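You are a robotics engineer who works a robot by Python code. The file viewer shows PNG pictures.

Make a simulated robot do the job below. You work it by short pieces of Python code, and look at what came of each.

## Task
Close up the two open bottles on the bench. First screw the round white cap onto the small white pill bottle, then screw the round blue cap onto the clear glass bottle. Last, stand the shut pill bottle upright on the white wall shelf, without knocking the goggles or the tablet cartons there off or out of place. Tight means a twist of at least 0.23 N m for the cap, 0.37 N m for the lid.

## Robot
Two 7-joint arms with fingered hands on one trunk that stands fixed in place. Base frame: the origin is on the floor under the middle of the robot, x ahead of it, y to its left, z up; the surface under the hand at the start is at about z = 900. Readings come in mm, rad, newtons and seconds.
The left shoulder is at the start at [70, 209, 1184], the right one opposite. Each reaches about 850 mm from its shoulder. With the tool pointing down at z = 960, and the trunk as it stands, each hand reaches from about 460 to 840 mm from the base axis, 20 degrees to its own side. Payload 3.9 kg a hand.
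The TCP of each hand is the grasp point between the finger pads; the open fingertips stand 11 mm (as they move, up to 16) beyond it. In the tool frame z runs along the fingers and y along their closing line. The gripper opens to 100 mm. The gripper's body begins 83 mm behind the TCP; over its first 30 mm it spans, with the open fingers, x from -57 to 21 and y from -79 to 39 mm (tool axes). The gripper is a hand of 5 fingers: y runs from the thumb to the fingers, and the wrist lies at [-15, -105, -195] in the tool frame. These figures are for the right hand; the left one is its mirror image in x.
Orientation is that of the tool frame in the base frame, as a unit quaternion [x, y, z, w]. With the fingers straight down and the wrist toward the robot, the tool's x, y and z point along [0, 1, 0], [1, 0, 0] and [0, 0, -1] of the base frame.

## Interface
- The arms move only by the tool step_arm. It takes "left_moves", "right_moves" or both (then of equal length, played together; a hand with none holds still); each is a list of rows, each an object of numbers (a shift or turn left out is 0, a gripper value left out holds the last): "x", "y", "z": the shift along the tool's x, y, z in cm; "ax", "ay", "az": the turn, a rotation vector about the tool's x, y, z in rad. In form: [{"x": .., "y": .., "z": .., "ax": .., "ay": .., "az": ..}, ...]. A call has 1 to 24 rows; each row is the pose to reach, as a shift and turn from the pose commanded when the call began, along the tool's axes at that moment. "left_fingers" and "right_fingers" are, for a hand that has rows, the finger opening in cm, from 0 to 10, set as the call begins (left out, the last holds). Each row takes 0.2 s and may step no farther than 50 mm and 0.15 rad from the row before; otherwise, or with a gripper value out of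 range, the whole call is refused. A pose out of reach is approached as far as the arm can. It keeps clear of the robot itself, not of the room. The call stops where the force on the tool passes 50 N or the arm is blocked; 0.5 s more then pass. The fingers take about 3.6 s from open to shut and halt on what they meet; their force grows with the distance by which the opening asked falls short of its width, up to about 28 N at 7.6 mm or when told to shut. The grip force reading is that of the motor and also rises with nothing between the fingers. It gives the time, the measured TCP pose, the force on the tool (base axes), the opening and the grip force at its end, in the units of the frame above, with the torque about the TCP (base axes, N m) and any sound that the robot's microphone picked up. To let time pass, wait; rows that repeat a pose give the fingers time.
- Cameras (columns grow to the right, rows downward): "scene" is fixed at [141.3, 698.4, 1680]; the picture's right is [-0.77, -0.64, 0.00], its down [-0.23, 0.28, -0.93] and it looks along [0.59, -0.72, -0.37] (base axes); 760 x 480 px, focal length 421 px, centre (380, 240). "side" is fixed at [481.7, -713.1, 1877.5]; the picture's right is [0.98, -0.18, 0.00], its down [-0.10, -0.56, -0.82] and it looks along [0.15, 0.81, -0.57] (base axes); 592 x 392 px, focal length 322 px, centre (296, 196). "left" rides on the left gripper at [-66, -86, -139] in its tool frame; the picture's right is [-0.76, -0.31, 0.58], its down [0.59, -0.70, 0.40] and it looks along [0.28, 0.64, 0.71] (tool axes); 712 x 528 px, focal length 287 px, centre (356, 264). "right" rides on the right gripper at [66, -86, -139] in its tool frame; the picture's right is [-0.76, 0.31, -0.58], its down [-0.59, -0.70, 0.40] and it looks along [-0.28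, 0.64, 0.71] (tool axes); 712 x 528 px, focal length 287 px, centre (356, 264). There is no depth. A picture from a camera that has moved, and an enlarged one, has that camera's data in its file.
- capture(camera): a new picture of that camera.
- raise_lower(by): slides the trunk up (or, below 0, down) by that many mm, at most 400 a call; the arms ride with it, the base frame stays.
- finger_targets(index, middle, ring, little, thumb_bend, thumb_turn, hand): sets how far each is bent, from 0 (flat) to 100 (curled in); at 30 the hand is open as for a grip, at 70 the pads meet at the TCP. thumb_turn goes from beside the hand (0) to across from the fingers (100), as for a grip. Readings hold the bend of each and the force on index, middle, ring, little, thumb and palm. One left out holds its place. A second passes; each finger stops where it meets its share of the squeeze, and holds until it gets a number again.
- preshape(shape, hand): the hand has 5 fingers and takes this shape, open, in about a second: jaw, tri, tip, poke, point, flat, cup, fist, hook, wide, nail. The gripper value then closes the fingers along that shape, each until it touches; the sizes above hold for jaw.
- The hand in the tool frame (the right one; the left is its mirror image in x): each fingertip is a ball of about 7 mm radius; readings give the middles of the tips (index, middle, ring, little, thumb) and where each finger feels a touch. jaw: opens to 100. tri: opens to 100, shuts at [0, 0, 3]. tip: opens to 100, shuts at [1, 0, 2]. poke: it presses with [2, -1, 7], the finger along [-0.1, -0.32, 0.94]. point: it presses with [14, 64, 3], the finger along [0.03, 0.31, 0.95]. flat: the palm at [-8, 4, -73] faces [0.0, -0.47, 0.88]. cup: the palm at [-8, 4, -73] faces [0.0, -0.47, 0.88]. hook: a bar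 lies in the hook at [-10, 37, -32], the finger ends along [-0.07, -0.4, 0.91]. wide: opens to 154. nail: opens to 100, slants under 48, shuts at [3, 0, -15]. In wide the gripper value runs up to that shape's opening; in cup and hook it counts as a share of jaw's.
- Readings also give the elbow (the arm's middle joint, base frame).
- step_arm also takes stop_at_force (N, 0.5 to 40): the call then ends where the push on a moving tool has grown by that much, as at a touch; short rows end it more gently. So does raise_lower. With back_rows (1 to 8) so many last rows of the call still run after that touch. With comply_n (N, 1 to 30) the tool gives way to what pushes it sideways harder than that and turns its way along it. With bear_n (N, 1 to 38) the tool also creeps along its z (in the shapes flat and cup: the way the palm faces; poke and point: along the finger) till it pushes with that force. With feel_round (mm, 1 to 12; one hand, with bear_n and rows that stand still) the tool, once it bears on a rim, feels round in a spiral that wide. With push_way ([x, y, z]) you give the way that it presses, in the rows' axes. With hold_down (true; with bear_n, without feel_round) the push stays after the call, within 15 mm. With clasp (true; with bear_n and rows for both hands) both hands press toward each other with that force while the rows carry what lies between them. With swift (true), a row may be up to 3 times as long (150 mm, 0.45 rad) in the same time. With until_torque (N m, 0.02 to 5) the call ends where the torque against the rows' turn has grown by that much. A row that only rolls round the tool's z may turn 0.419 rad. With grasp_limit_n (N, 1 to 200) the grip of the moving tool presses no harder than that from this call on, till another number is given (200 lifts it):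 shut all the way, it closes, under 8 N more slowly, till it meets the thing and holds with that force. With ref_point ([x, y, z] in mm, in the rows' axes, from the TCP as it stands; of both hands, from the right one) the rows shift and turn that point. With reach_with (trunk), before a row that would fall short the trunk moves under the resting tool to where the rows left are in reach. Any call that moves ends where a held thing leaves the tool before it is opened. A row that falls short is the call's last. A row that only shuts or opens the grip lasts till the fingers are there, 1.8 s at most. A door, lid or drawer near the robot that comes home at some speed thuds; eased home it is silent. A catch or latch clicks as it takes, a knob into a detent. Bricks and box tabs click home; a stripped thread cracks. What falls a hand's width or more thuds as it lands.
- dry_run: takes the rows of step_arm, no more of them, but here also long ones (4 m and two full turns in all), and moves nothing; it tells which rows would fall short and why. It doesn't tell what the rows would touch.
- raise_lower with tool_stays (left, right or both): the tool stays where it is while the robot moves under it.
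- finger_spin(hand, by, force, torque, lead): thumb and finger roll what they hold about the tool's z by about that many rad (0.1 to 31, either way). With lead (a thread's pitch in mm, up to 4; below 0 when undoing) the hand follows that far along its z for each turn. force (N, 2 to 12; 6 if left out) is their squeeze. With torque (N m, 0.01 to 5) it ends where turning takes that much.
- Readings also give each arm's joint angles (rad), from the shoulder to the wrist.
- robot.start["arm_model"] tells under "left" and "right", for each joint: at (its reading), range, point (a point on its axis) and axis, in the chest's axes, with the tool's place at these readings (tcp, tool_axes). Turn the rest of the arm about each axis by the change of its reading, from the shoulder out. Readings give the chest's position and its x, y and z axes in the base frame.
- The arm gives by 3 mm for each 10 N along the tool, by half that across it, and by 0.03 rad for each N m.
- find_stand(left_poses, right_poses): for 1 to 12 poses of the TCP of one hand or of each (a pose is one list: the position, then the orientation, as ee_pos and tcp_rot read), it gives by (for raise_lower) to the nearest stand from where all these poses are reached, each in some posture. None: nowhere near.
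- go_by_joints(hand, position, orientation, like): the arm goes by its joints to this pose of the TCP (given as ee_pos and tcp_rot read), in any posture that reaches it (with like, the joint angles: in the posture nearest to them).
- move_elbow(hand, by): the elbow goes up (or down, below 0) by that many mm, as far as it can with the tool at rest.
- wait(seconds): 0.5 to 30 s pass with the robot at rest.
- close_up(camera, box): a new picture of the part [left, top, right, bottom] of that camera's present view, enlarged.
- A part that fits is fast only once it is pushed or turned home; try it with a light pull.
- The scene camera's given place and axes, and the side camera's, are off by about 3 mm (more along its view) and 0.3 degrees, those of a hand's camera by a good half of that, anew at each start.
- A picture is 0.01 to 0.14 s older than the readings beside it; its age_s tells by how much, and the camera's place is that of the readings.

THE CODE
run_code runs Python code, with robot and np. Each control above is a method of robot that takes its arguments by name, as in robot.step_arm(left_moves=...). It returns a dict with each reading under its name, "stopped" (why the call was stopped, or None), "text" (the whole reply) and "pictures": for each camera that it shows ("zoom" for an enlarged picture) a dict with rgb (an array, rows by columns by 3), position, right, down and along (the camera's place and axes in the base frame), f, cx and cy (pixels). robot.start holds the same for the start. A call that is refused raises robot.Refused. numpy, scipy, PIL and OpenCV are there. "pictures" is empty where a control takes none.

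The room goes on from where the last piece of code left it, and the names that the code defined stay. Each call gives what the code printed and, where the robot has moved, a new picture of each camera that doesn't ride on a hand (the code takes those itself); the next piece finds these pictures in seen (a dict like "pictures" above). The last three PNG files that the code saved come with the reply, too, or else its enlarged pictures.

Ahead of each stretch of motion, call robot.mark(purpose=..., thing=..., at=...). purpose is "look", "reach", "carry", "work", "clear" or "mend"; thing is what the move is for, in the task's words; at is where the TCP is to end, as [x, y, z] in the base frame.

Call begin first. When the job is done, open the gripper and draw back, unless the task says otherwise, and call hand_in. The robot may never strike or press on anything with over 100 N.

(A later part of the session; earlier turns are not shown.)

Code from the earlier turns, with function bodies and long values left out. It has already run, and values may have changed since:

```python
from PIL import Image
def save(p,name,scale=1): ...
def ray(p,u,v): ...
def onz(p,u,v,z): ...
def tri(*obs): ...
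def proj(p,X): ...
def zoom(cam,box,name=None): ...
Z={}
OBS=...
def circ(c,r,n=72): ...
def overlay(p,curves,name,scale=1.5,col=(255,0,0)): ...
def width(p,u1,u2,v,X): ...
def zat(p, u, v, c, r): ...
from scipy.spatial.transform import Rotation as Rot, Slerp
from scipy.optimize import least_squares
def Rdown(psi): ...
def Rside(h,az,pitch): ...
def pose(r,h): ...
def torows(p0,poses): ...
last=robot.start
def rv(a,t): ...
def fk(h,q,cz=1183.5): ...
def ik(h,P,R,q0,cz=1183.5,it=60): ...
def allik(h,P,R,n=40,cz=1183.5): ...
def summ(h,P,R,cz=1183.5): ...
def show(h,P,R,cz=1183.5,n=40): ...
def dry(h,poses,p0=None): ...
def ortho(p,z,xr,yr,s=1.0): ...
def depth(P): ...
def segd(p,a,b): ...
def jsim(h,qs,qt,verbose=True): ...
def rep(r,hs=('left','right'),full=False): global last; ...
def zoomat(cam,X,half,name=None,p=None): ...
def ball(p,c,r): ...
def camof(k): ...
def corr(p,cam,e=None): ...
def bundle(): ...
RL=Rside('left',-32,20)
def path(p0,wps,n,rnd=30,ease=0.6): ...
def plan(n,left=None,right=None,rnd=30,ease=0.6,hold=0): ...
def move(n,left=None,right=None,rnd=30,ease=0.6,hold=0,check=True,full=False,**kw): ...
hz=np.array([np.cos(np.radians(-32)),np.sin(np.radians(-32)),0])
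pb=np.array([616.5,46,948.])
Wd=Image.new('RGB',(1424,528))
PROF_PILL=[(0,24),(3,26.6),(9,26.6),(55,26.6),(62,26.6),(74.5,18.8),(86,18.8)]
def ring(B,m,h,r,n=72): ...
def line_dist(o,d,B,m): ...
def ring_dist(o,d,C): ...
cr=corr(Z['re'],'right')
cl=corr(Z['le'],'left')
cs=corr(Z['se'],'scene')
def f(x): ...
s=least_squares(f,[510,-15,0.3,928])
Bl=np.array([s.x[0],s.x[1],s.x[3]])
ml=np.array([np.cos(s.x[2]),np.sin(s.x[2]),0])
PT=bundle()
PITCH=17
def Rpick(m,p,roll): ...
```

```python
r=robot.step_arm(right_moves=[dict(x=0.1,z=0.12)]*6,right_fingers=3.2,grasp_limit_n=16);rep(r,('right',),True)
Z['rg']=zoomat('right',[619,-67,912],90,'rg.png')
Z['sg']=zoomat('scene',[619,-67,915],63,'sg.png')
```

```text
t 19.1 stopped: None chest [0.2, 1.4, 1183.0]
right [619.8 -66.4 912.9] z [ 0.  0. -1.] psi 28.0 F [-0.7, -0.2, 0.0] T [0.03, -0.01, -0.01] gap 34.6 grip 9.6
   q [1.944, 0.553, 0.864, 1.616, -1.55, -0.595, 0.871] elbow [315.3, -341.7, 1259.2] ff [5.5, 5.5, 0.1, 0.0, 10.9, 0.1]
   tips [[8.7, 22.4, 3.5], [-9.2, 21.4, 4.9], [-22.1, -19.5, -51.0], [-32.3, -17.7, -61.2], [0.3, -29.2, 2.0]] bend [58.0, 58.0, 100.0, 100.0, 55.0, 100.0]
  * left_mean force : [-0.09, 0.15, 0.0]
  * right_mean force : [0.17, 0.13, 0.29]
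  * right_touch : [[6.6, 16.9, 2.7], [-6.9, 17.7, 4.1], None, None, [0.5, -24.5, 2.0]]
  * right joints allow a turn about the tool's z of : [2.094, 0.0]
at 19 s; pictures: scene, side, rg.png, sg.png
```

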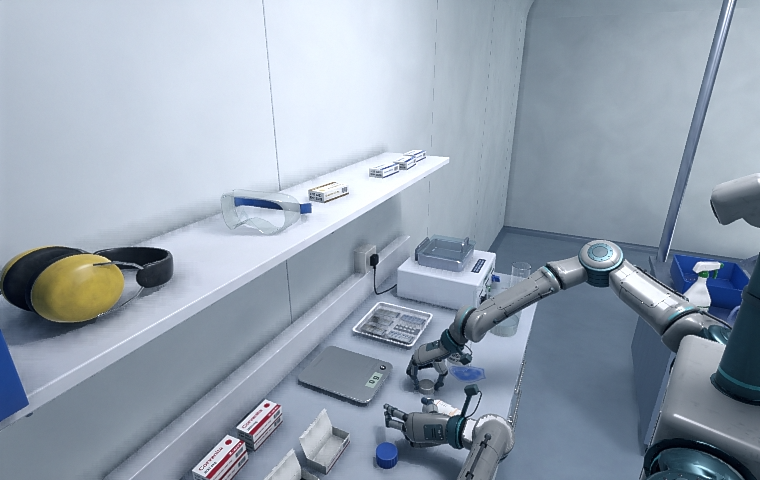

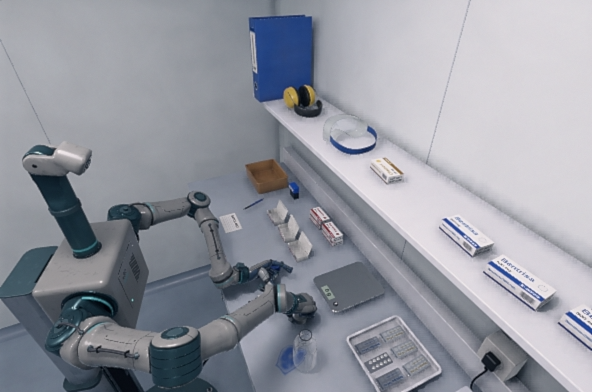

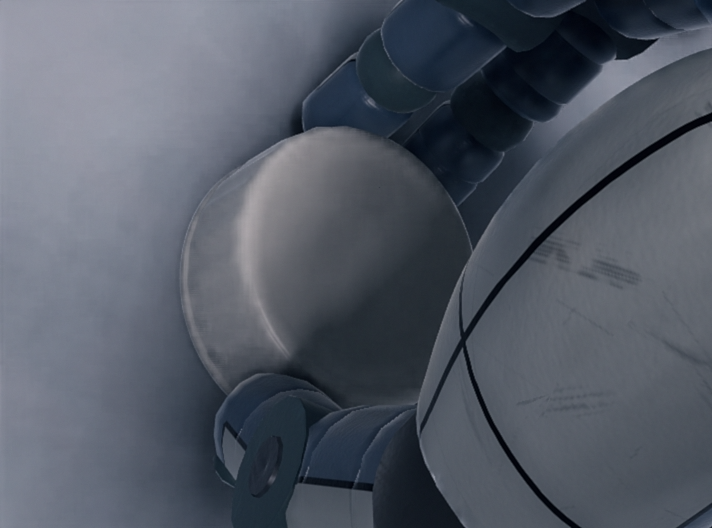

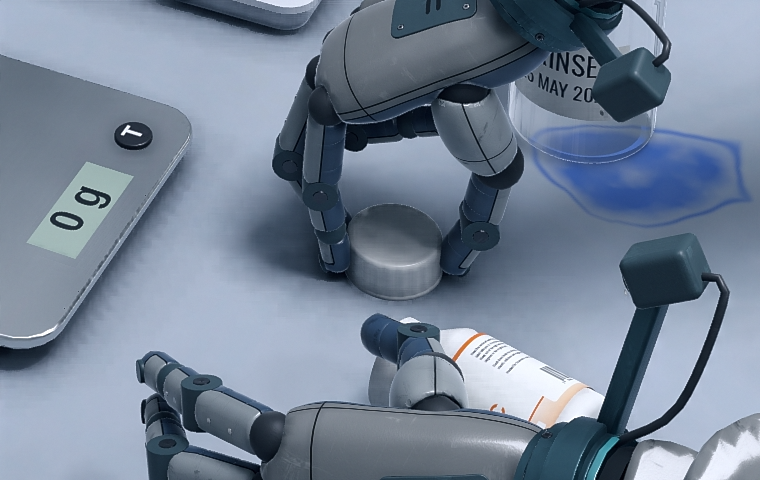

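```python
Z['rg_pose']=pose(last,'right')
Rp=Rpick(ml,PITCH,-10);G=Bl+ml*48;G[2]=927.5;G=G-2.5*Rp[:,2]
robot.mark(purpose='mend',thing='small white pill bottle',at=G.round(0).tolist())
r=move(22,left=[([582,75,1030],RL),([560,60,1040],Slerp([0,1],Rot.from_matrix([RL,Rp]))(0.45).as_matrix()),(G-60*Rp[:,2],Rp)],
       right=[([618,-72,1085],Rdown(35)),([590,-230,1125],Rdown(50))],rnd=45,hold=1,full=True,left_fingers=7.4)
Z['lh']=robot.capture(camera='left')['pictures']['left']
overlay(corr(Z['lh'],'left'),[ring(Bl,ml,h,r_) for h,r_ in PROF_PILL],'o1.png',1.5)
Z['sh']=zoomat('scene',Bl+40*ml,63);overlay(corr(Z['sh'],'scene'),[ring(Bl,ml,h,r_) for h,r_ in PROF_PILL],'o2.png',1)
Z['rh']=robot.capture(camera='right')['pictures']['right'];overlay(corr(Z['rh'],'right'),[ring(Bl,ml,h,r_) for h,r_ in PROF_PILL],'o3.png',1.5)
```

```text
t 24.2 stopped: None chest [0.2, 1.7, 1183.1]
left [549.6  15.  986.4] z [-0.294 -0.174 -0.94 ] psi 91.0 F [-0.8, -0.2, -0.2] T [-0.05, 0.0, -0.03] gap 75.0 grip 0.2
   q [1.724, 0.017, 1.316, 0.925, 0.628, 2.646, -1.927] elbow [357.1, 185.1, 1219.7] ff [0.1, 0.0, 0.1, 0.0, 0.0, 0.0]
   tips [[-7.9, 44.0, 2.8], [9.1, 44.2, 3.1], [24.9, -17.0, -40.9], [33.2, -15.9, -49.3], [0.0, -45.5, 3.3]] bend [40.0, 40.0, 94.0, 96.0, 39.0, 99.0]
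right [ 589.1 -230.5 1125.4] z [ 0.001  0.002 -1.   ] psi 49.8 F [0.0, 0.9, 0.4] T [0.0, 0.0, 0.02] gap 33.4 grip 4.2
   q [2.128, 1.033, 1.211, 1.518, -0.658, -1.319, -0.087] elbow [219.1, -443.4, 1266.8] ff [3.3, 3.0, 0.1, 0.1, 5.9, 0.0]
   tips [[8.8, 21.1, 3.5], [-8.5, 20.8, 4.2], [-22.1, -19.8, -55.4], [-32.0, -16.8, -62.1], [-0.5, -30.2, 3.1]] bend [59.0, 59.0, 100.0, 100.0, 54.0, 100.0]
  * right_touch : [[6.7, 16.2, 3.9], [-7.1, 16.1, 4.4], None, None, [-0.3, -24.4, 2.9]]
  * left joints allow a turn about the tool's z of : [2.094, -0.349]
  * right joints allow a turn about the tool's z of : [2.967, -1.222]
at 24 s; pictures: scene, side, o1.png, o2.png, o3.png
```

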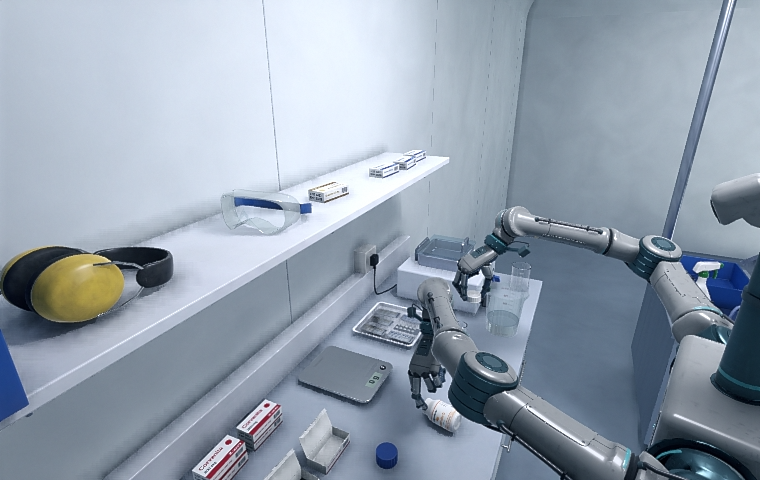

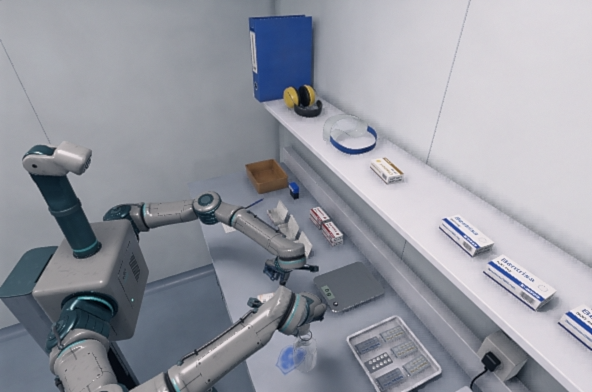

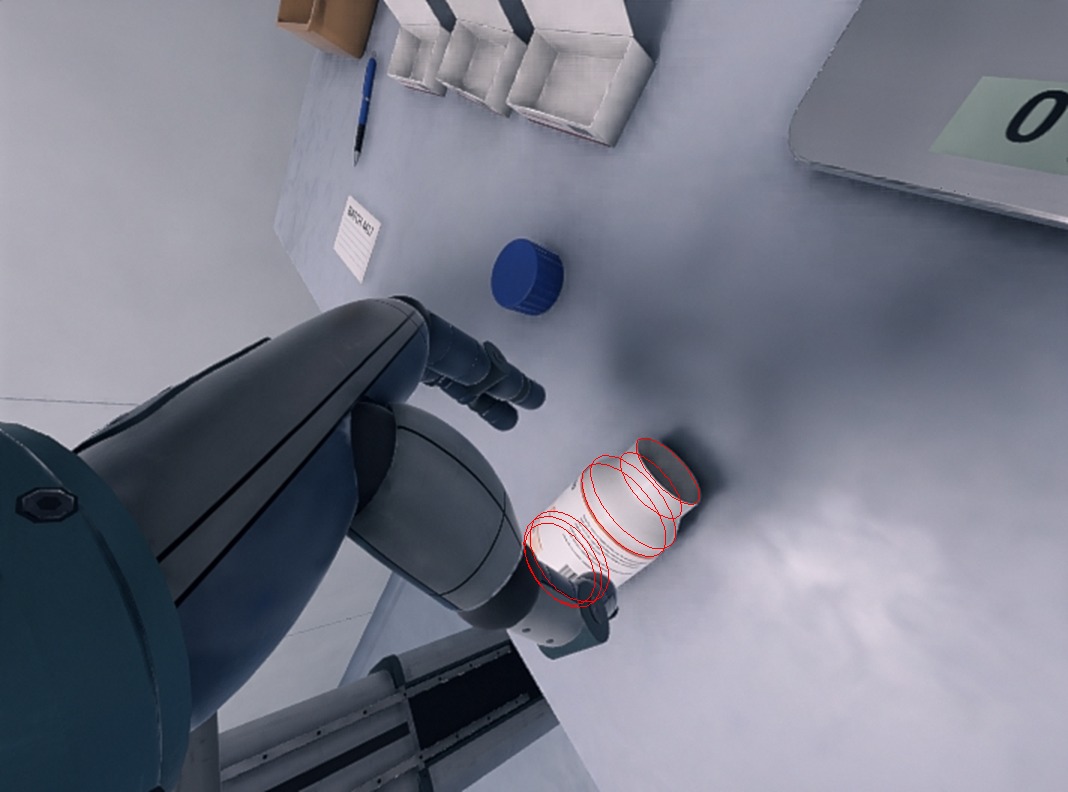

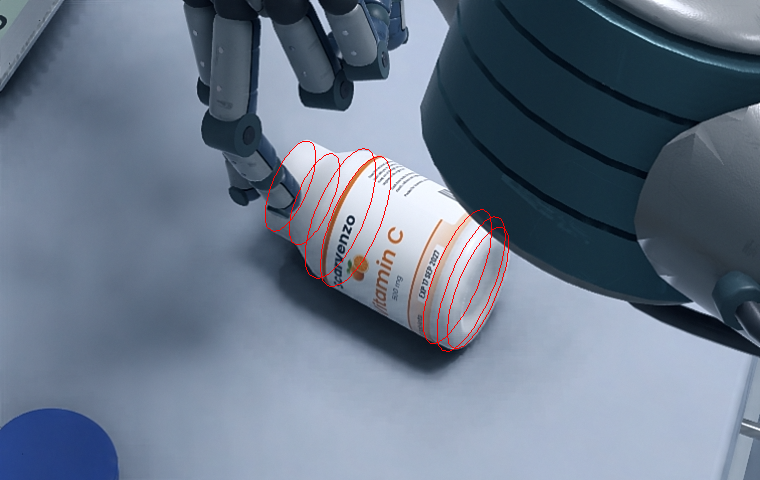

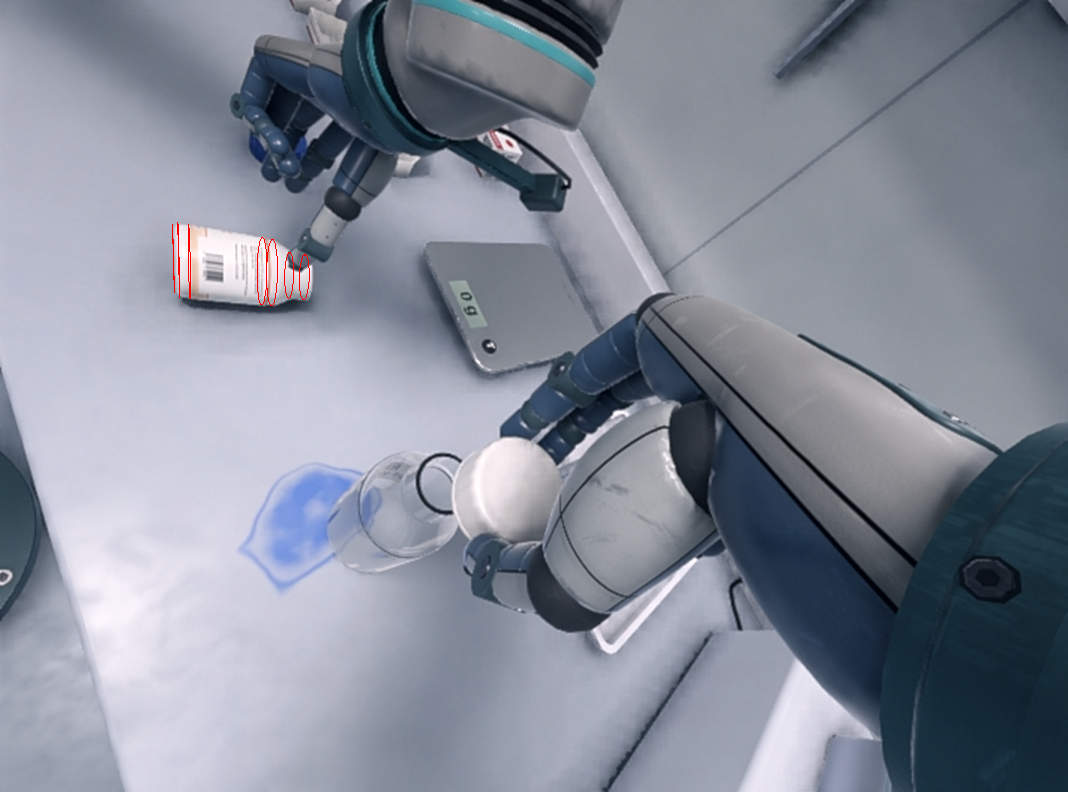

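```python
G=Bl+ml*48;G[2]=926.8;G=G-2.5*Rp[:,2]
r=move(6,left=[(G,Rp)],hold=0)
r=robot.step_arm(left_moves=[{}]*6,left_fingers=0,grasp_limit_n=20);rep(r,('left',),True)
Z['li']=robot.capture(camera='left')['pictures']['left']
Z['li1']=zoomat('left',Bl+55*ml,120)
overlay(corr(Z['li1'],'left'),[ring(Bl,ml,h,r_) for h,r_ in PROF_PILL],'o1.png',1.5)
Z['si']=zoomat('scene',Bl+40*ml,63);overlay(corr(Z['si'],'scene'),[ring(Bl,ml,h,r_) for h,r_ in PROF_PILL],'o2.png',1)
Z['ri']=zoomat('right',Bl+40*ml,90,'o3.png')
```

```text
t 25.9 stopped: None chest [0.2, 1.4, 1183.1]
left [532.9   4.  929.5] z [-0.292 -0.174 -0.94 ] psi 91.0 F [-1.1, 0.8, -0.3] T [-0.02, 0.03, -0.02] gap 75.0 grip 0.0
   q [1.588, 0.033, 1.377, 0.997, 0.599, 2.55, -1.759] elbow [359.5, 190.3, 1183.2] ff [0.1, 0.0, 0.0, 0.1, 0.0, 0.0]
right [ 589.2 -230.6 1125.4] z [ 0.001  0.002 -1.   ] psi 50.1 F [0.6, -0.5, 0.1] T [-0.03, 0.05, 0.0] gap 34.0 grip 5.7
   q [2.124, 1.03, 1.213, 1.515, -0.651, -1.325, -0.096] elbow [220.7, -444.0, 1266.8] ff [3.0, 2.6, 0.0, 0.0, 5.5, 0.0]
  * right_touch : [[6.9, 15.0, 2.7], [-7.9, 15.9, 4.8], None, None, [-0.1, -25.8, 3.4]]
  * left joints allow a turn about the tool's z of : [2.094, -0.524]
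t 28.8 stopped: None chest [0.1, 1.4, 1183.1]
left [532.8   4.2 929.9] z [-0.292 -0.174 -0.94 ] psi 91.0 F [-0.8, 0.5, 0.3] T [0.02, 0.01, 0.02] gap 41.2 grip 19.6
   q [1.59, 0.033, 1.377, 0.997, 0.599, 2.55, -1.759] elbow [359.5, 190.3, 1183.2] ff [10.3, 9.9, 0.0, 0.0, 20.6, 0.0]
   tips [[-8.7, 28.6, 4.2], [9.4, 27.7, 3.4], [23.3, -18.8, -54.3], [30.9, -16.7, -63.1], [-0.8, -33.3, 3.0]] bend [54.0, 54.0, 100.0, 100.0, 55.0, 100.0]
  * left_mean force : [-0.02, 0.04, 0.33]
  * left_touch : [[-8.9, 24.1, 4.0], [9.2, 22.1, 5.5], None, None, [0.3, -28.1, 2.4]]
  * right_mean force : [-0.15, -0.09, -0.1]
  * right_touch : [[7.1, 16.0, 4.4], [-5.4, 17.6, 4.2], None, None, [-0.2, -25.1, 3.0]]
  * left joints allow a turn about the tool's z of : [2.094, -0.524]
at 29 s; pictures: scene, side, o1.png, o2.png, o3.png
```

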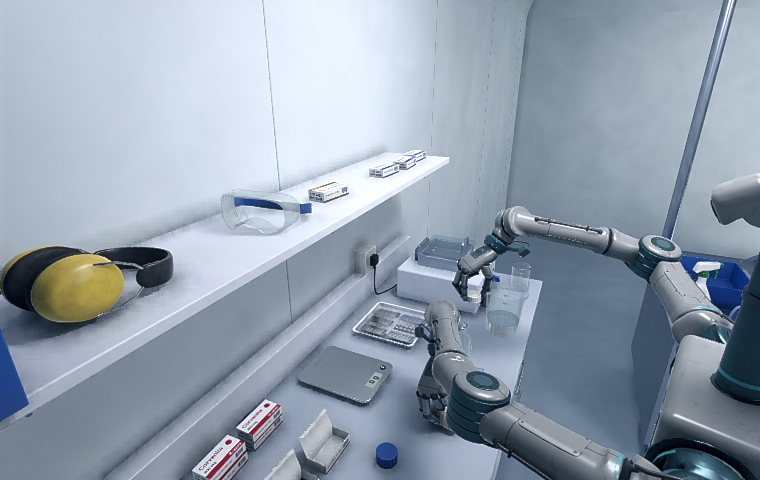

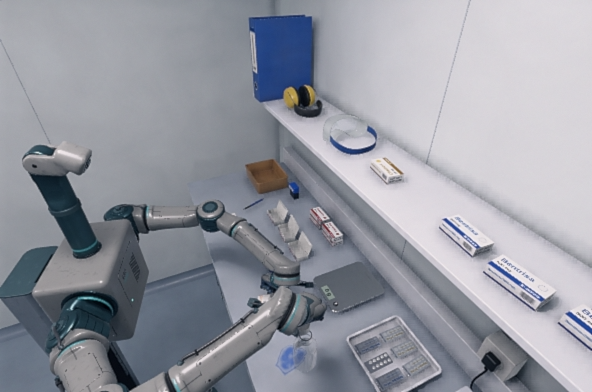

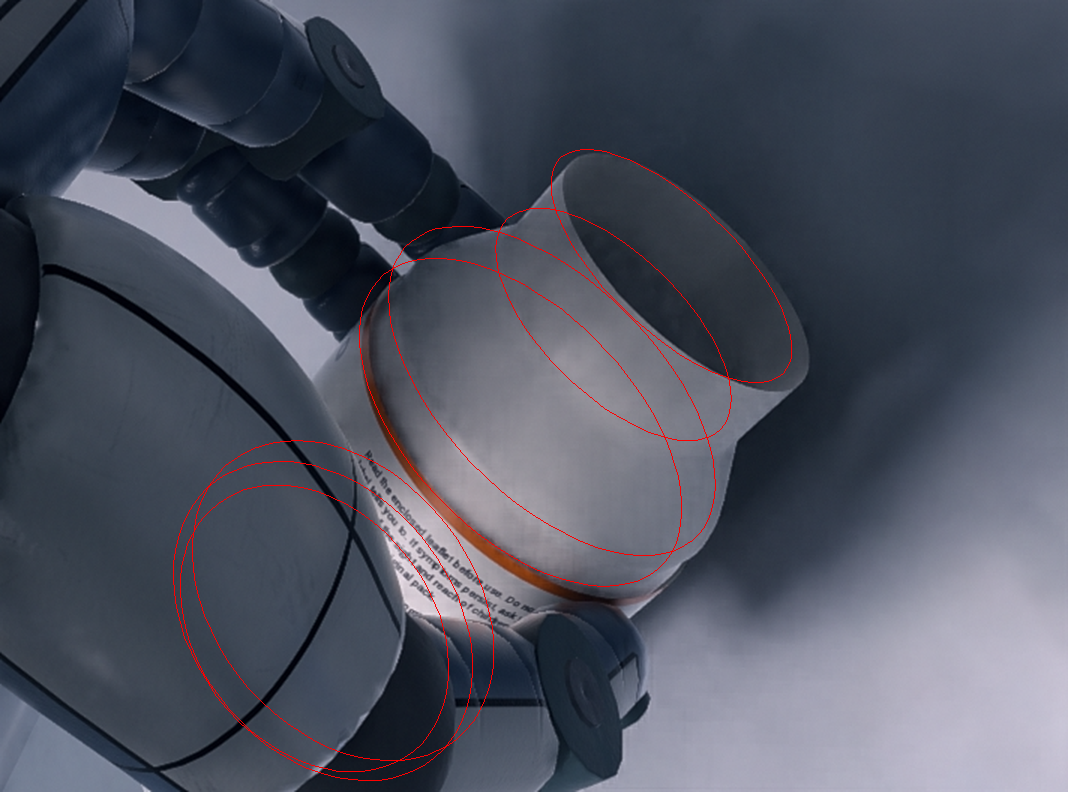

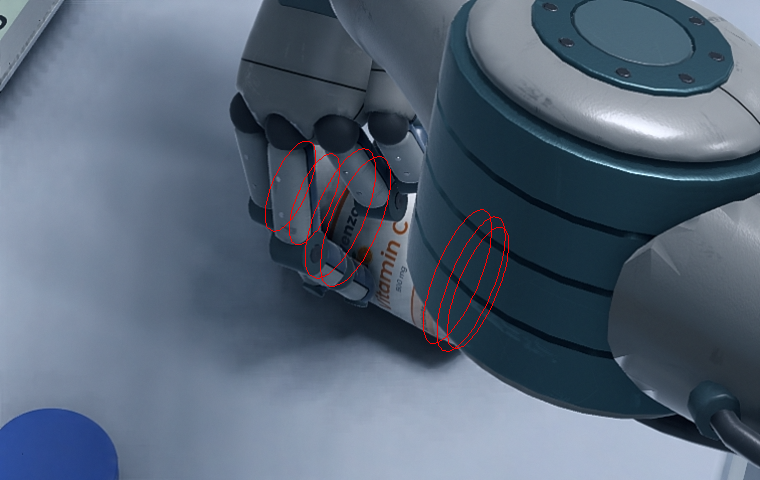

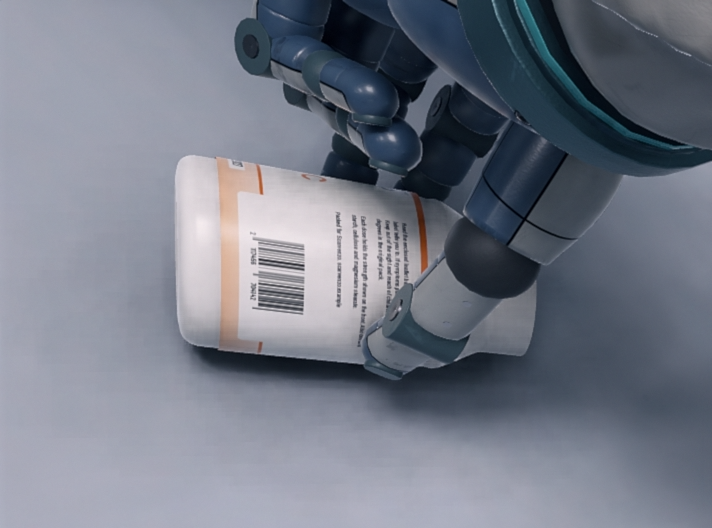

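```python
P,R=pose(last,'left');Bt=R.T@(Bl+[0,-2,0.5]-P);ut=R.T@ml;print(Bt,ut)
RH=Rside('left',-32,PITCH);spot=np.array([580,20,901.]);PH=spot-RH@Bt;print(PH)
sl=Slerp([0,1],Rot.from_matrix([R,RH]))
robot.mark(purpose='mend',thing='small white pill bottle',at=PH.round(0).tolist())
r=move(20,left=[([538,8,985],sl(0.12).as_matrix()),([572,20,990],sl(0.9).as_matrix()),(PH+[0,0,12],RH)],rnd=40,full=True)
P,R=pose(last,'left');Bn=P+R@Bt;un=R@ut
Z['lj']=zoomat('left',Bn+55*un,120,'o1.png')
Z['sj']=zoomat('scene',Bn+45*un,63,'o2.png')
Z['rj']=zoomat('right',Bn+45*un,90,'o3.png')
```

```text
[45.787 -2.45  18.844] [-0.955  0.    -0.295]
[577.369  24.533 950.296]
t 33.3 stopped: None chest [0.3, 0.1, 1183.6]
left [576.1  23.3 962.1] z [ 0.814 -0.506 -0.285] psi 58.2 F [0.3, 0.0, -1.2] T [0.0, 0.02, 0.02] gap 40.6 grip 20.2
   q [1.358, 0.604, 1.23, 2.032, -0.749, 1.888, -0.456] elbow [312.3, 350.2, 1120.6] ff [9.6, 9.8, 0.1, 0.0, 19.8, 0.0]
   tips [[-8.7, 28.6, 4.2], [9.4, 27.7, 3.4], [22.9, -19.6, -55.1], [32.4, -16.3, -62.9], [1.6, -33.0, 3.1]] bend [54.0, 54.0, 100.0, 100.0, 55.0, 100.0]
right [ 589.3 -230.5 1125.4] z [ 0.001  0.002 -1.   ] psi 50.1 F [0.3, 0.4, 0.0] T [-0.01, -0.02, 0.0] gap 34.2 grip 8.1
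   q [2.126, 1.03, 1.213, 1.513, -0.649, -1.326, -0.096] elbow [222.0, -441.8, 1266.7] ff [4.0, 4.1, 0.0, 0.1, 7.5, 0.0]
   tips [[9.1, 20.7, 4.5], [-8.9, 22.0, 4.2], [-22.2, -17.1, -52.0], [-32.2, -17.0, -58.9], [-0.4, -31.9, 2.9]] bend [59.0, 59.0, 100.0, 100.0, 55.0, 100.0]
  * left_touch : [[-8.5, 22.0, 4.9], [8.9, 22.7, 5.0], None, None, [-0.1, -28.2, 4.1]]
  * right_touch : [[7.2, 16.0, 3.5], [-7.3, 16.4, 3.5], None, None, [-0.2, -25.2, 2.6]]
  * left joints allow a turn about the tool's z of : [6.109, -4.189]
at 33 s; pictures: scene, side, o1.png, o2.png, o3.png
```

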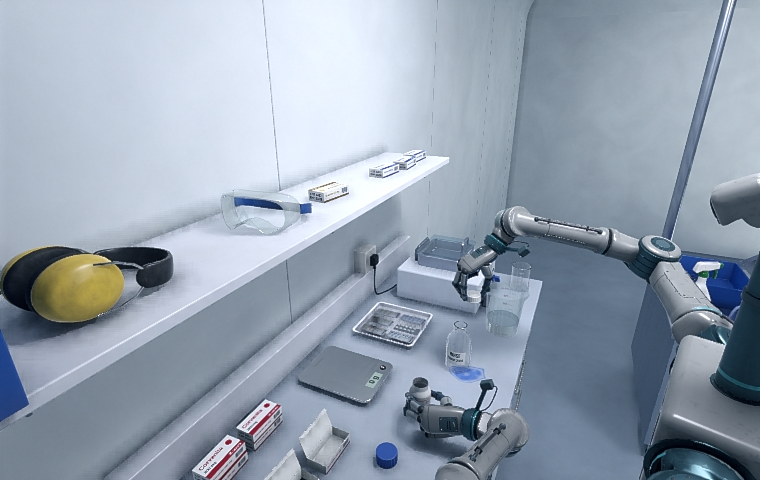

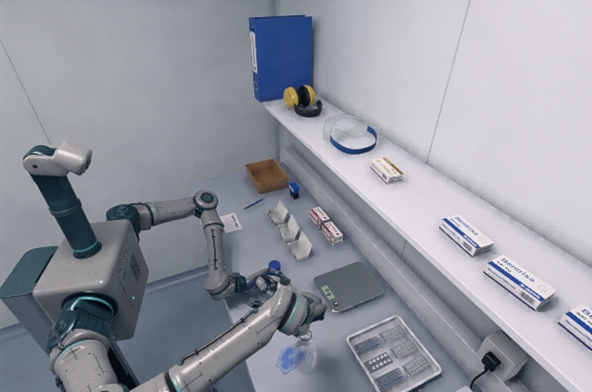

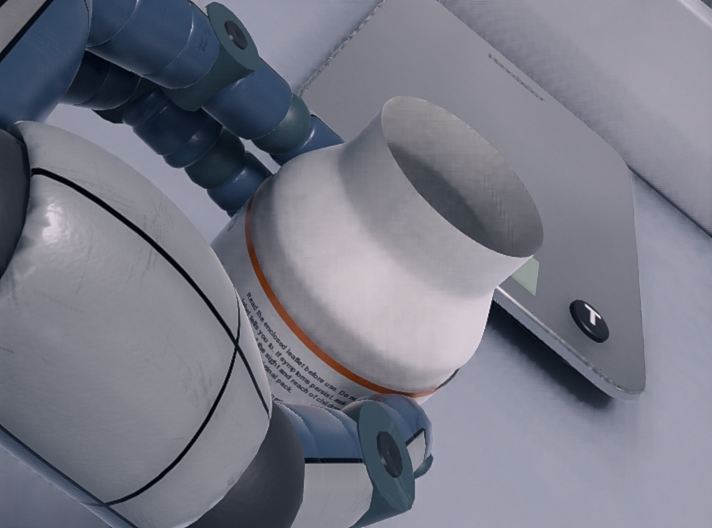

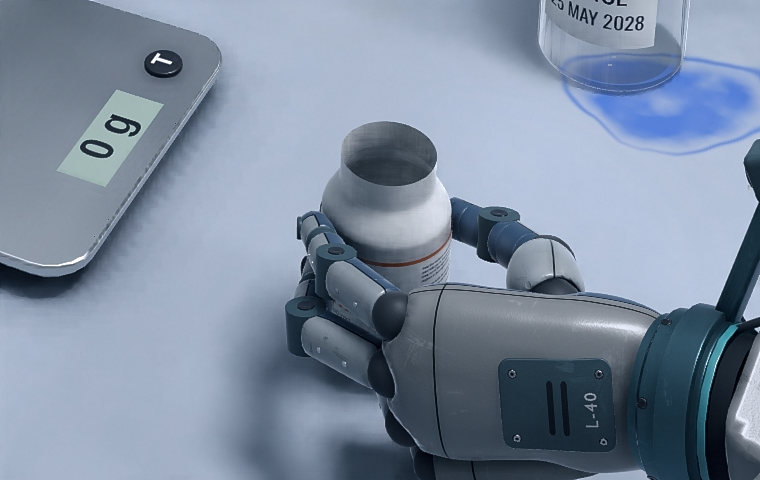

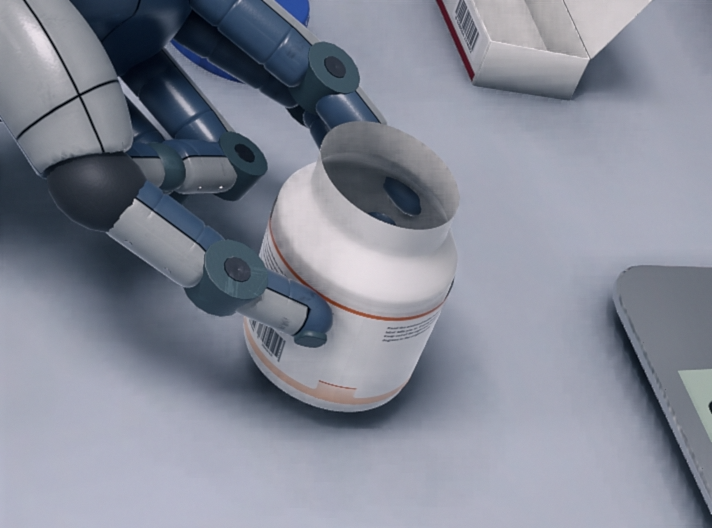

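```python
def sring(p,u,v,C,m,r):
    # signed distance (mm, across the ray) from the pixel's ray to a ring
    o,d=ray(p,u,v);t=((C-o)@m)/(d@m);inside=np.linalg.norm(o+t*d-C)<r
    Cc=ring(C,m,0,r,360);w=Cc-o;w=w-np.outer(w@d,d);a=w[:-1];b=w[1:]-a
    tt=np.clip(-(a*b).sum(1)/(b*b).sum(1),0,1)
    return np.linalg.norm(a+tt[:,None]*b,axis=1).min()*(-1 if inside else 1)
cl=corr(Z['lj'],'left');cs=corr(Z['sj'],'scene');cr=corr(Z['rj'],'right')
mouth=[(cl,402,96.5),(cl,381.5,120),(cl,543,232),(cl,520,257),(cl,430,205),(cl,490,140),(cs,341,153),(cs,437,155),(cs,389,121.5),(cs,389,186),(cr,320.5,155),(cr,362,121.5),(cr,460,196),(cr,419,229.5),(cr,360,207)]
orange=[(cl,250,235),(cl,284,315),(cl,340,369),(cl,400,391),(cs,385,264),(cs,435,253),(cr,273,235),(cr,330,302),(cr,390,318),(cr,435,309)]
sil=[(cr,266,232),(cr,245,325),(cr,437,318),(cr,409,380),(cl,213,245),(cl,240,210),(cs,451.5,240),(cs,450,278)]
def f(x):
    m=np.array([x[3],x[4],1.]);m/=np.linalg.norm(m);C=x[:3];off={id(cl):x[7:10],id(cs):x[10:13],id(cr):x[13:16]}
    res=[sring(p,u,v,C+off[id(p)],m,x[6]) for p,u,v in mouth]+[sring(p,u,v,C+off[id(p)]-m*x[5],m,26.8) for p,u,v in orange]+[line_dist(*ray(p,u,v),C+off[id(p)],m)-26.8 for p,u,v in sil]
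    return np.r_[res,x[7:]*0.2]
s=least_squares(f,np.r_[Bn+86*un,0,0,31,18.8,np.zeros(9)]);print(s.x,np.round(s.fun,1));print('expected',Bn+86*un,un)
mfit=np.array([s.x[3],s.x[4],1.]);mfit/=np.linalg.norm(mfit);Cfit=s.x[:3]
overlay(cr,[ring(Cfit-86*mfit,mfit,h,r_) for h,r_ in PROF_PILL],'o3.png',1.3)
```

```text
[580.777  18.054 998.36   -0.006  -0.002  32.026  19.074   0.025  -0.345   1.232  -0.432  -1.17    0.147   0.407   1.515  -1.379] [-0.   0.  -0.1  0.1  0.1  0.5 -0.  -0.1 -0.4  0.   0.1 -0.1  0.2  0.3 -0.4 -0.   0.3  0.3 -0.4 -0.4 -0.1 -0.2  0.5 -0.2 -0.   0.1 -0.7 -0.5 -0.5 -0.4  0.1
 -0.1  0.2  0.  -0.1  0.2 -0.1 -0.2  0.   0.1  0.3 -0.3]
expected [578.287  19.062 998.835] [-0.009  0.006  1.   ]
at 33 s; pictures: o3.png
```

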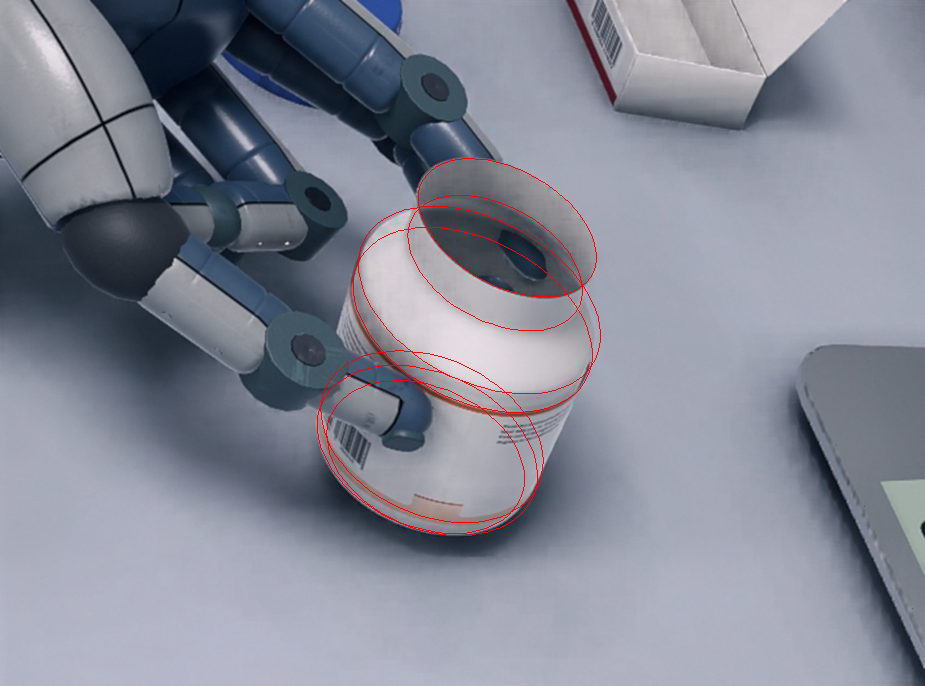

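```python
P,R=pose(last,'left');Ct=R.T@(Cfit-P);ut=R.T@mfit
def rel(h,dists,way):
    R=pose(last,h)[1];w=R.T@np.array(way,float)/10
    return [dict(x=float(w[0]*d),y=float(w[1]*d),z=float(w[2]*d)) for d in dists]
r=robot.step_arm(left_moves=rel('left',[3,6,8,9.5,11,12,13,14,15,16],[0,0,-1]),stop_at_force=2.5);rep(r,('left',),True)
P,R=pose(last,'left');print('mouth',P+R@Ct,R@ut)
```

```text
t 35.6 stopped: stopped in row 9 (left hand): the force on the tool changed by as much as was asked; the commanded pose now lies on the row's line, as far along as the tool got chest [-0.0, 0.0, 1183.6]
left [578.   23.8 950.1] z [ 0.814 -0.505 -0.286] psi 58.1 F [0.4, 0.2, -0.1] T [0.05, -0.01, 0.02] gap 40.1 grip 19.8
   q [1.342, 0.59, 1.213, 2.005, -0.763, 1.88, -0.433] elbow [315.6, 346.7, 1113.8] ff [11.0, 10.0, 0.1, 0.1, 21.3, 0.0]
   tips [[-7.8, 27.9, 3.9], [9.4, 27.7, 3.4], [22.9, -19.6, -55.1], [32.4, -16.3, -62.9], [-1.1, -33.4, 2.8]] bend [53.0, 54.0, 100.0, 100.0, 55.0, 100.0]
  * left_touch : [[-8.8, 23.9, 5.1], [7.2, 22.9, 5.2], None, None, [-1.2, -27.4, 4.0]]
  * right_touch : [[7.1, 16.6, 3.2], [-7.7, 17.3, 3.6], None, None, [0.3, -25.2, 2.7]]
  * left joints allow a turn about the tool's z of : [4.538, -4.189]
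  * stopped in row 9 (left hand) : the force on the tool changed by as much as was asked; the commanded pose now lies on the row's line, as far along as the tool got
mouth [582.647  18.455 986.35 ] [-0.006 -0.005  1.   ]
at 36 s; pictures: scene, side
```

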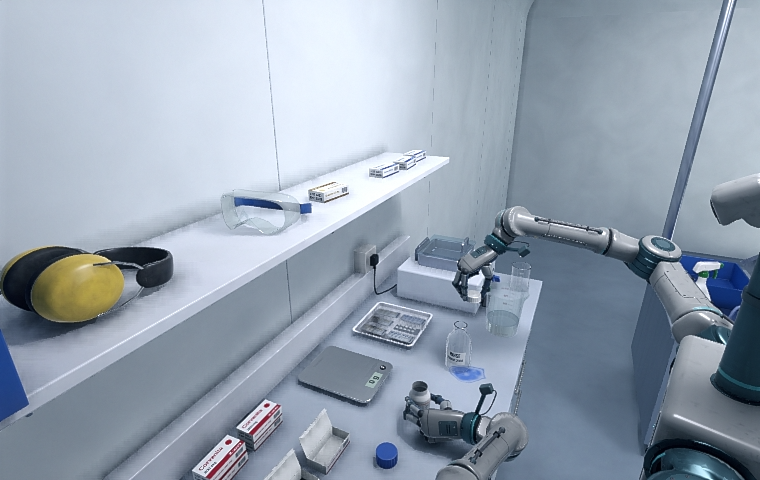

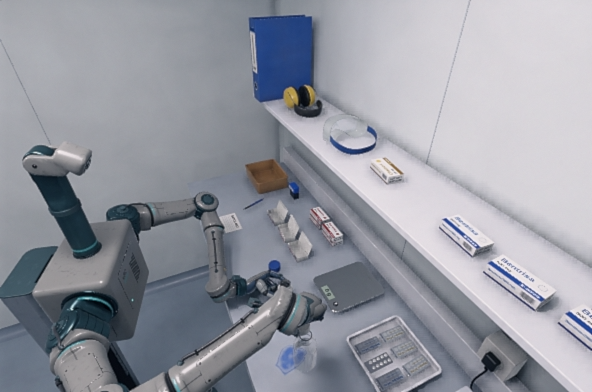

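```python
M=np.array([582.6,18.8,986.5]);cap_t=np.array([0,-4.0,0])
def over(M,psi,z,ct=None):
    ct=cap_t if ct is None else ct
    R=Rdown(psi);return (np.array([M[0],M[1],z])-R@np.array([ct[0],ct[1],0]),R)
for top in (120,110):
    print(top,dry('right',[([585,-60,1100],Rdown(90)),over(M,top,1010)]+[over(M,p,986) for p in range(top,-91,-10)]))
```

```text
120 every row is in reach
110 every row is in reach
at 36 s; pictures: scene, side
```

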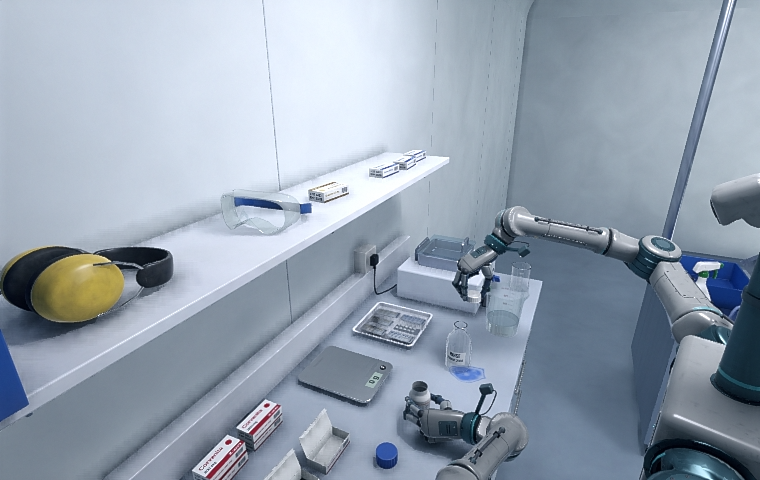

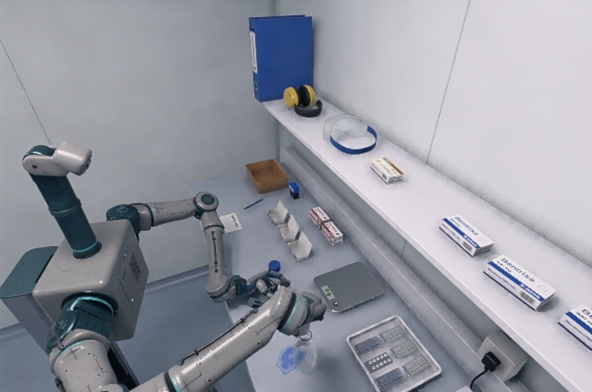

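```python
robot.mark(purpose='carry',thing='round white cap',at=[582,22,990])
r=move(18,right=[([585,-50,1100],Rdown(98)),over(M,110,1040),over(M,110,1011)],rnd=35,hold=1,right_fingers=0,grasp_limit_n=16,full=True)
Z['lk']=zoomat('left',M+[0,0,8],100,'o1.png')
Z['sk']=zoomat('scene',M+[0,0,8],63,'o2.png')
Z['rk']=zoomat('right',M+[0,0,15],90,'o3.png')
```

```text
t 39.8 stopped: None chest [-0.3, -0.3, 1183.7]
left [578.1  24.  950.4] z [ 0.814 -0.506 -0.285] psi 58.2 F [-0.3, 0.7, 1.4] T [0.04, 0.01, 0.01] gap 39.8 grip 19.4
   q [1.34, 0.59, 1.213, 2.004, -0.761, 1.878, -0.431] elbow [315.5, 348.2, 1115.5] ff [10.6, 10.7, 0.1, 0.0, 21.2, 0.0]
   tips [[-7.8, 27.9, 3.9], [9.4, 27.7, 3.4], [22.9, -19.6, -55.1], [32.4, -16.3, -62.9], [0.2, -33.6, 2.9]] bend [53.0, 54.0, 100.0, 100.0, 55.0, 100.0]
right [ 580.7   22.9 1011.6] z [-0.001 -0.004 -1.   ] psi 109.8 F [-0.6, -0.6, 0.3] T [0.02, 0.01, 0.03] gap 28.9 grip 16.1
   q [1.695, 0.291, 1.414, 0.997, -0.312, -1.595, -0.838] elbow [354.6, -263.7, 1214.1] ff [9.3, 7.8, 0.0, 0.0, 16.7, 0.1]
   tips [[10.4, 20.4, 4.1], [-10.4, 20.1, 3.5], [-22.8, -19.2, -54.9], [-32.0, -17.8, -61.8], [2.1, -30.9, 2.7]] bend [58.0, 59.0, 100.0, 100.0, 55.0, 99.0]
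  * left_touch : [[-9.9, 24.4, 4.3], [8.2, 22.5, 5.4], None, None, [-0.2, -28.3, 4.2]]
  * right_touch : [[7.4, 15.9, 2.3], [-7.1, 15.7, 4.3], None, None, [2.1, -24.8, 2.3]]
  * right joints allow a turn about the tool's z of : [2.094, -0.524]
at 40 s; pictures: scene, side, o1.png, o2.png, o3.png
```

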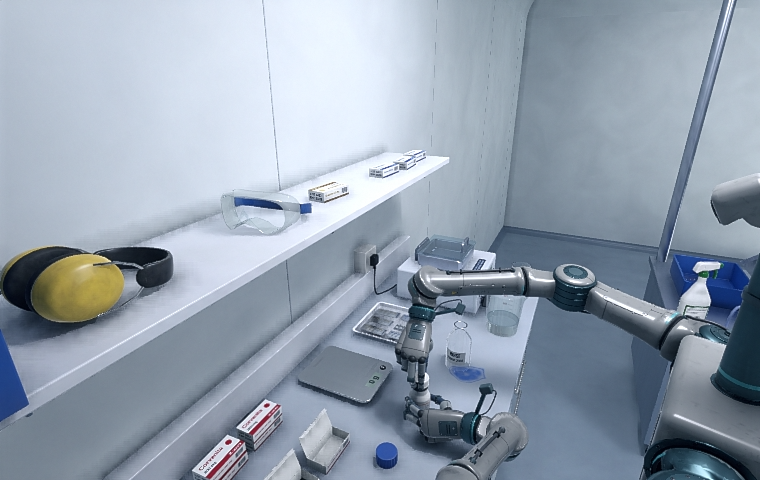

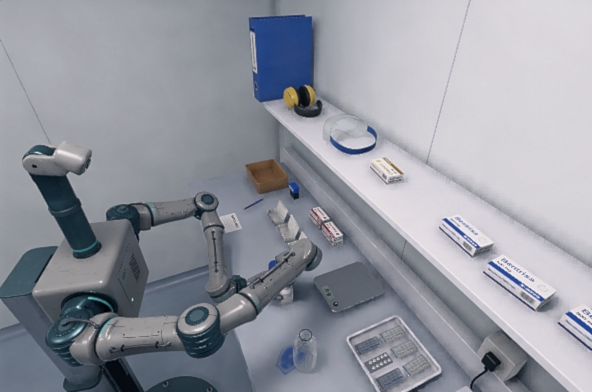

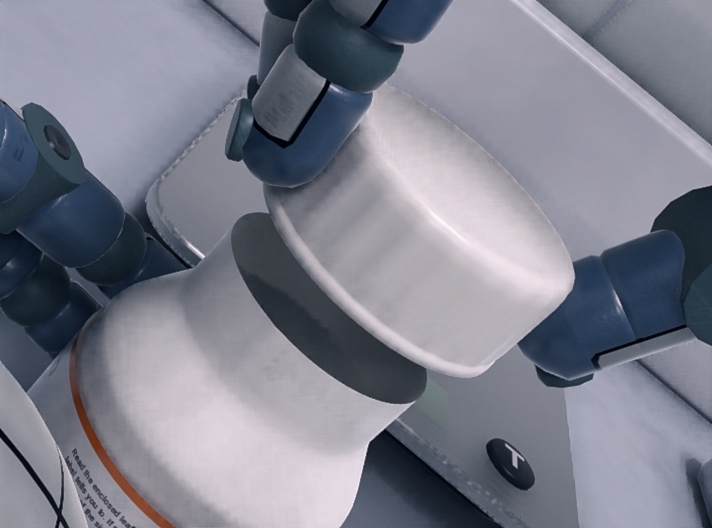

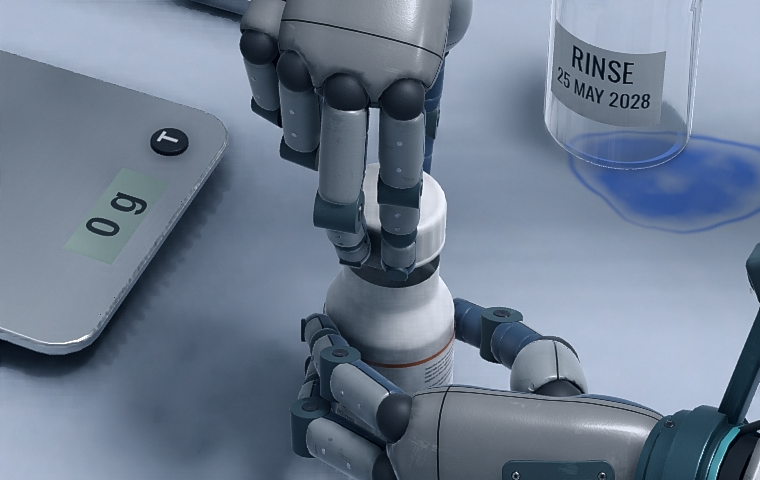

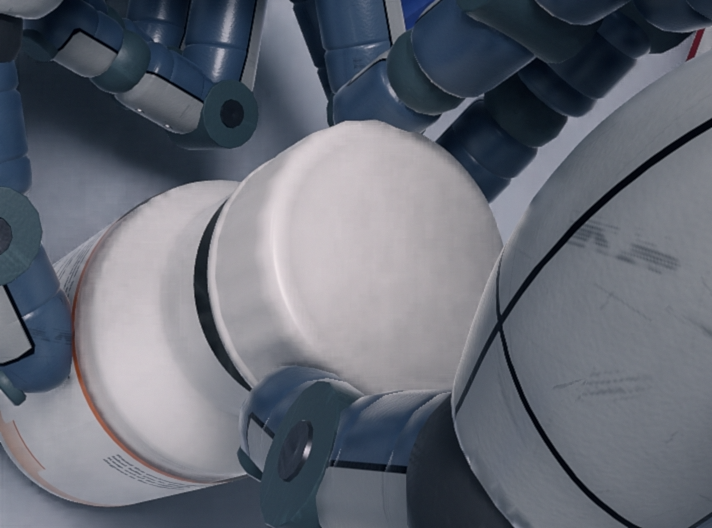

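```python
from scipy.spatial import ConvexHull
def silres(p,pts,C,m,prof):
    X=np.vstack([ring(C,m,h,r_,120) for h,r_ in prof]);uv=proj(p,X);H=ConvexHull(uv).equations
    sc=((C-p['position'])@p['along'])/p['f']
    return list((np.asarray(pts,float)@H[:,:2].T+H[:,2]).max(1)*sc)
cl=corr(Z['lk'],'left');cs=corr(Z['sk'],'scene');cr=corr(Z['rk'],'right')
mouth=[(cl,232,238),(cl,253,213),(cl,262,309),(cl,330,374),(cl,398,403),(cl,426.5,380),(cs,439,263),(cs,395,287),(cs,420,282),(cs,362,279),(cr,194,280),(cr,203,235),(cr,207,340),(cr,235,380)]
orange=[(cl,74,365),(cl,98,446),(cl,160,522),(cs,400,366),(cs,440,353),(cr,75,335),(cr,108,430),(cr,175,479),(cr,88,268)]
csil=[(cl,[(265,195),(285,240),(330,297),(400,356),(465,377),(520,340),(560,303),(574,275),(535,200),(470,137),(400,91)]),(cs,[(446.5,205),(445,235),(435,256),(420,265),(432,178),(372,164)]),(cr,[(207,280),(216,228),(220,340),(245,378),(270,162),(310,135),(355,120.5),(420,135),(470,180),(498,230)])]
def capprof(r,h,b=1.5): return [(0,r-0.5),(0.8,r),(h-b,r-0.2),(h-b*0.3,r-0.2-b*0.3),(h,r-0.2-b)]
def f(x):
    m=np.array([x[3],x[4],1.]);m/=np.linalg.norm(m);C=x[:3];off={id(cl):x[12:15],id(cs):x[15:18],id(cr):x[18:21]}
    K=x[5:8];k=np.array([x[8],x[9],1.]);k/=np.linalg.norm(k)
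    res=[sring(p,u,v,C+off[id(p)],m,19.0) for p,u,v in mouth]+[sring(p,u,v,C+off[id(p)]-m*32,m,26.8) for p,u,v in orange]
    for p,pts in csil: res+=silres(p,pts,K+off[id(p)],k,capprof(x[10],x[11]))
    return np.r_[res,x[12:]*0.2,x[3:5]*30]
s=least_squares(f,np.r_[M,0,0,M+[0,0,13],0,0,21.7,16,np.zeros(9)],diff_step=None,x_scale=np.r_[1,1,1,.02,.02,1,1,1,.02,.02,1,1,np.ones(9)]);print(s.x,np.round(s.fun,1))
P,R=pose(last,'right');print('cap bottom in tool',R.T@(s.x[5:8]-P),'offset cap-mouth',s.x[5:8]-s.x[:3],'tilt deg',np.degrees(s.x[8:10]),np.degrees(s.x[3:5]))
```

```text
[581.635  18.267 987.875  -0.007  -0.005 582.883  17.627 997.248  -0.026  -0.011  21.534  18.001  -0.347  -0.558   1.502  -0.611  -0.16   -0.422   0.957
   0.719  -1.081] [ 0.  -0.2  0.1 -0.1 -0.  -0.   0.3 -0.2 -0.2  0.1 -0.   0.  -0.1 -0.  -0.3 -0.   0.2 -0.1  0.4 -0.3 -0.1  0.1 -0.3  0.3 -0.1 -0.2  0.1  0.1  0.1 -0.3 -0.1
  0.3  0.1 -0.  -0.1  0.1 -0.2 -0.3 -0.3 -0.2  0.2 -0.   0.3  0.   0.   0.1  0.1  0.  -0.2  0.1 -0.1 -0.1  0.3 -0.1 -0.  -0.1  0.2  0.1 -0.2 -0.2 -0.1]
cap bottom in tool [-0.305 -5.649 14.372] offset cap-mouth [ 1.248 -0.64   9.373] tilt deg [-1.463 -0.602] [-0.414 -0.263]
at 40 s; pictures: none, as the robot has not moved
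```

```python
P,R=pose(last,'right');Kt=R.T@(s.x[5:8]-P);Mf=s.x[:3].copy()
R2=Rot.from_rotvec([-0.004,0.014,0]).as_matrix()@R
poses=[(Mf+[0,0,dz]-R2@Kt,R2) for dz in (6,3,1,-1,-3,-5,-7,-9,-11,-13,-15)]
r=robot.step_arm(right_moves=torows((P,R),poses),stop_at_force=3);rep(r,full=True)
P,R=pose(last,'right');print('cap bottom rel mouth',P+R@Kt-Mf)
Z['ll']=zoomat('left',M+[0,0,0],100,'o1.png')
Z['rl']=zoomat('right',M+[0,0,0],90,'o3.png')
```

```text
t 41.8 stopped: stopped in row 7 (right hand): the force on the tool changed by as much as was asked; the commanded pose now lies on the row's line, as far along as the tool got chest [-0.3, -0.4, 1183.6]
left [578.  24. 950.] z [ 0.814 -0.505 -0.287] psi 58.1 F [0.1, 1.0, -0.7] T [-0.01, 0.05, 0.01] gap 40.2 grip 20.5
   q [1.34, 0.59, 1.213, 2.004, -0.761, 1.878, -0.431] elbow [315.5, 348.2, 1115.5] ff [10.2, 10.6, 0.0, 0.1, 20.5, 0.0]
   tips [[-9.3, 27.9, 3.8], [7.7, 27.7, 4.0], [22.9, -19.6, -55.1], [32.4, -16.3, -62.9], [0.2, -33.6, 2.9]] bend [53.0, 54.0, 100.0, 100.0, 55.0, 100.0]
right [579.6  22.6 998.2] z [-0.012 -0.002 -1.   ] psi 110.3 F [-0.2, -1.1, 0.8] T [-0.02, 0.0, 0.02] gap 27.6 grip 16.2
   q [1.674, 0.283, 1.405, 0.984, -0.309, -1.592, -0.857] elbow [355.9, -261.8, 1208.4] ff [8.9, 8.3, 0.0, 0.1, 16.5, 0.1]
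   tips [[10.4, 20.4, 4.1], [-8.1, 19.8, 4.5], [-22.8, -19.2, -54.9], [-32.0, -17.8, -61.8], [1.0, -29.9, 3.3]] bend [58.0, 59.0, 100.0, 100.0, 55.0, 100.0]
  * left_touch : [[-9.2, 24.4, 4.8], [7.6, 22.6, 4.9], None, None, [0.3, -28.3, 3.1]]
  * right_touch : [[7.7, 16.5, 2.7], [-6.2, 15.8, 3.9], None, None, [1.6, -25.8, 3.2]]
  * right joints allow a turn about the tool's z of : [2.094, -0.349]
  * stopped in row 7 (right hand) : the force on the tool changed by as much as was asked; the commanded pose now lies on the row's line, as far along as the tool got
cap bottom rel mouth [ 0.039 -0.891 -4.062]
at 42 s; pictures: scene, side, o1.png, o3.png
```

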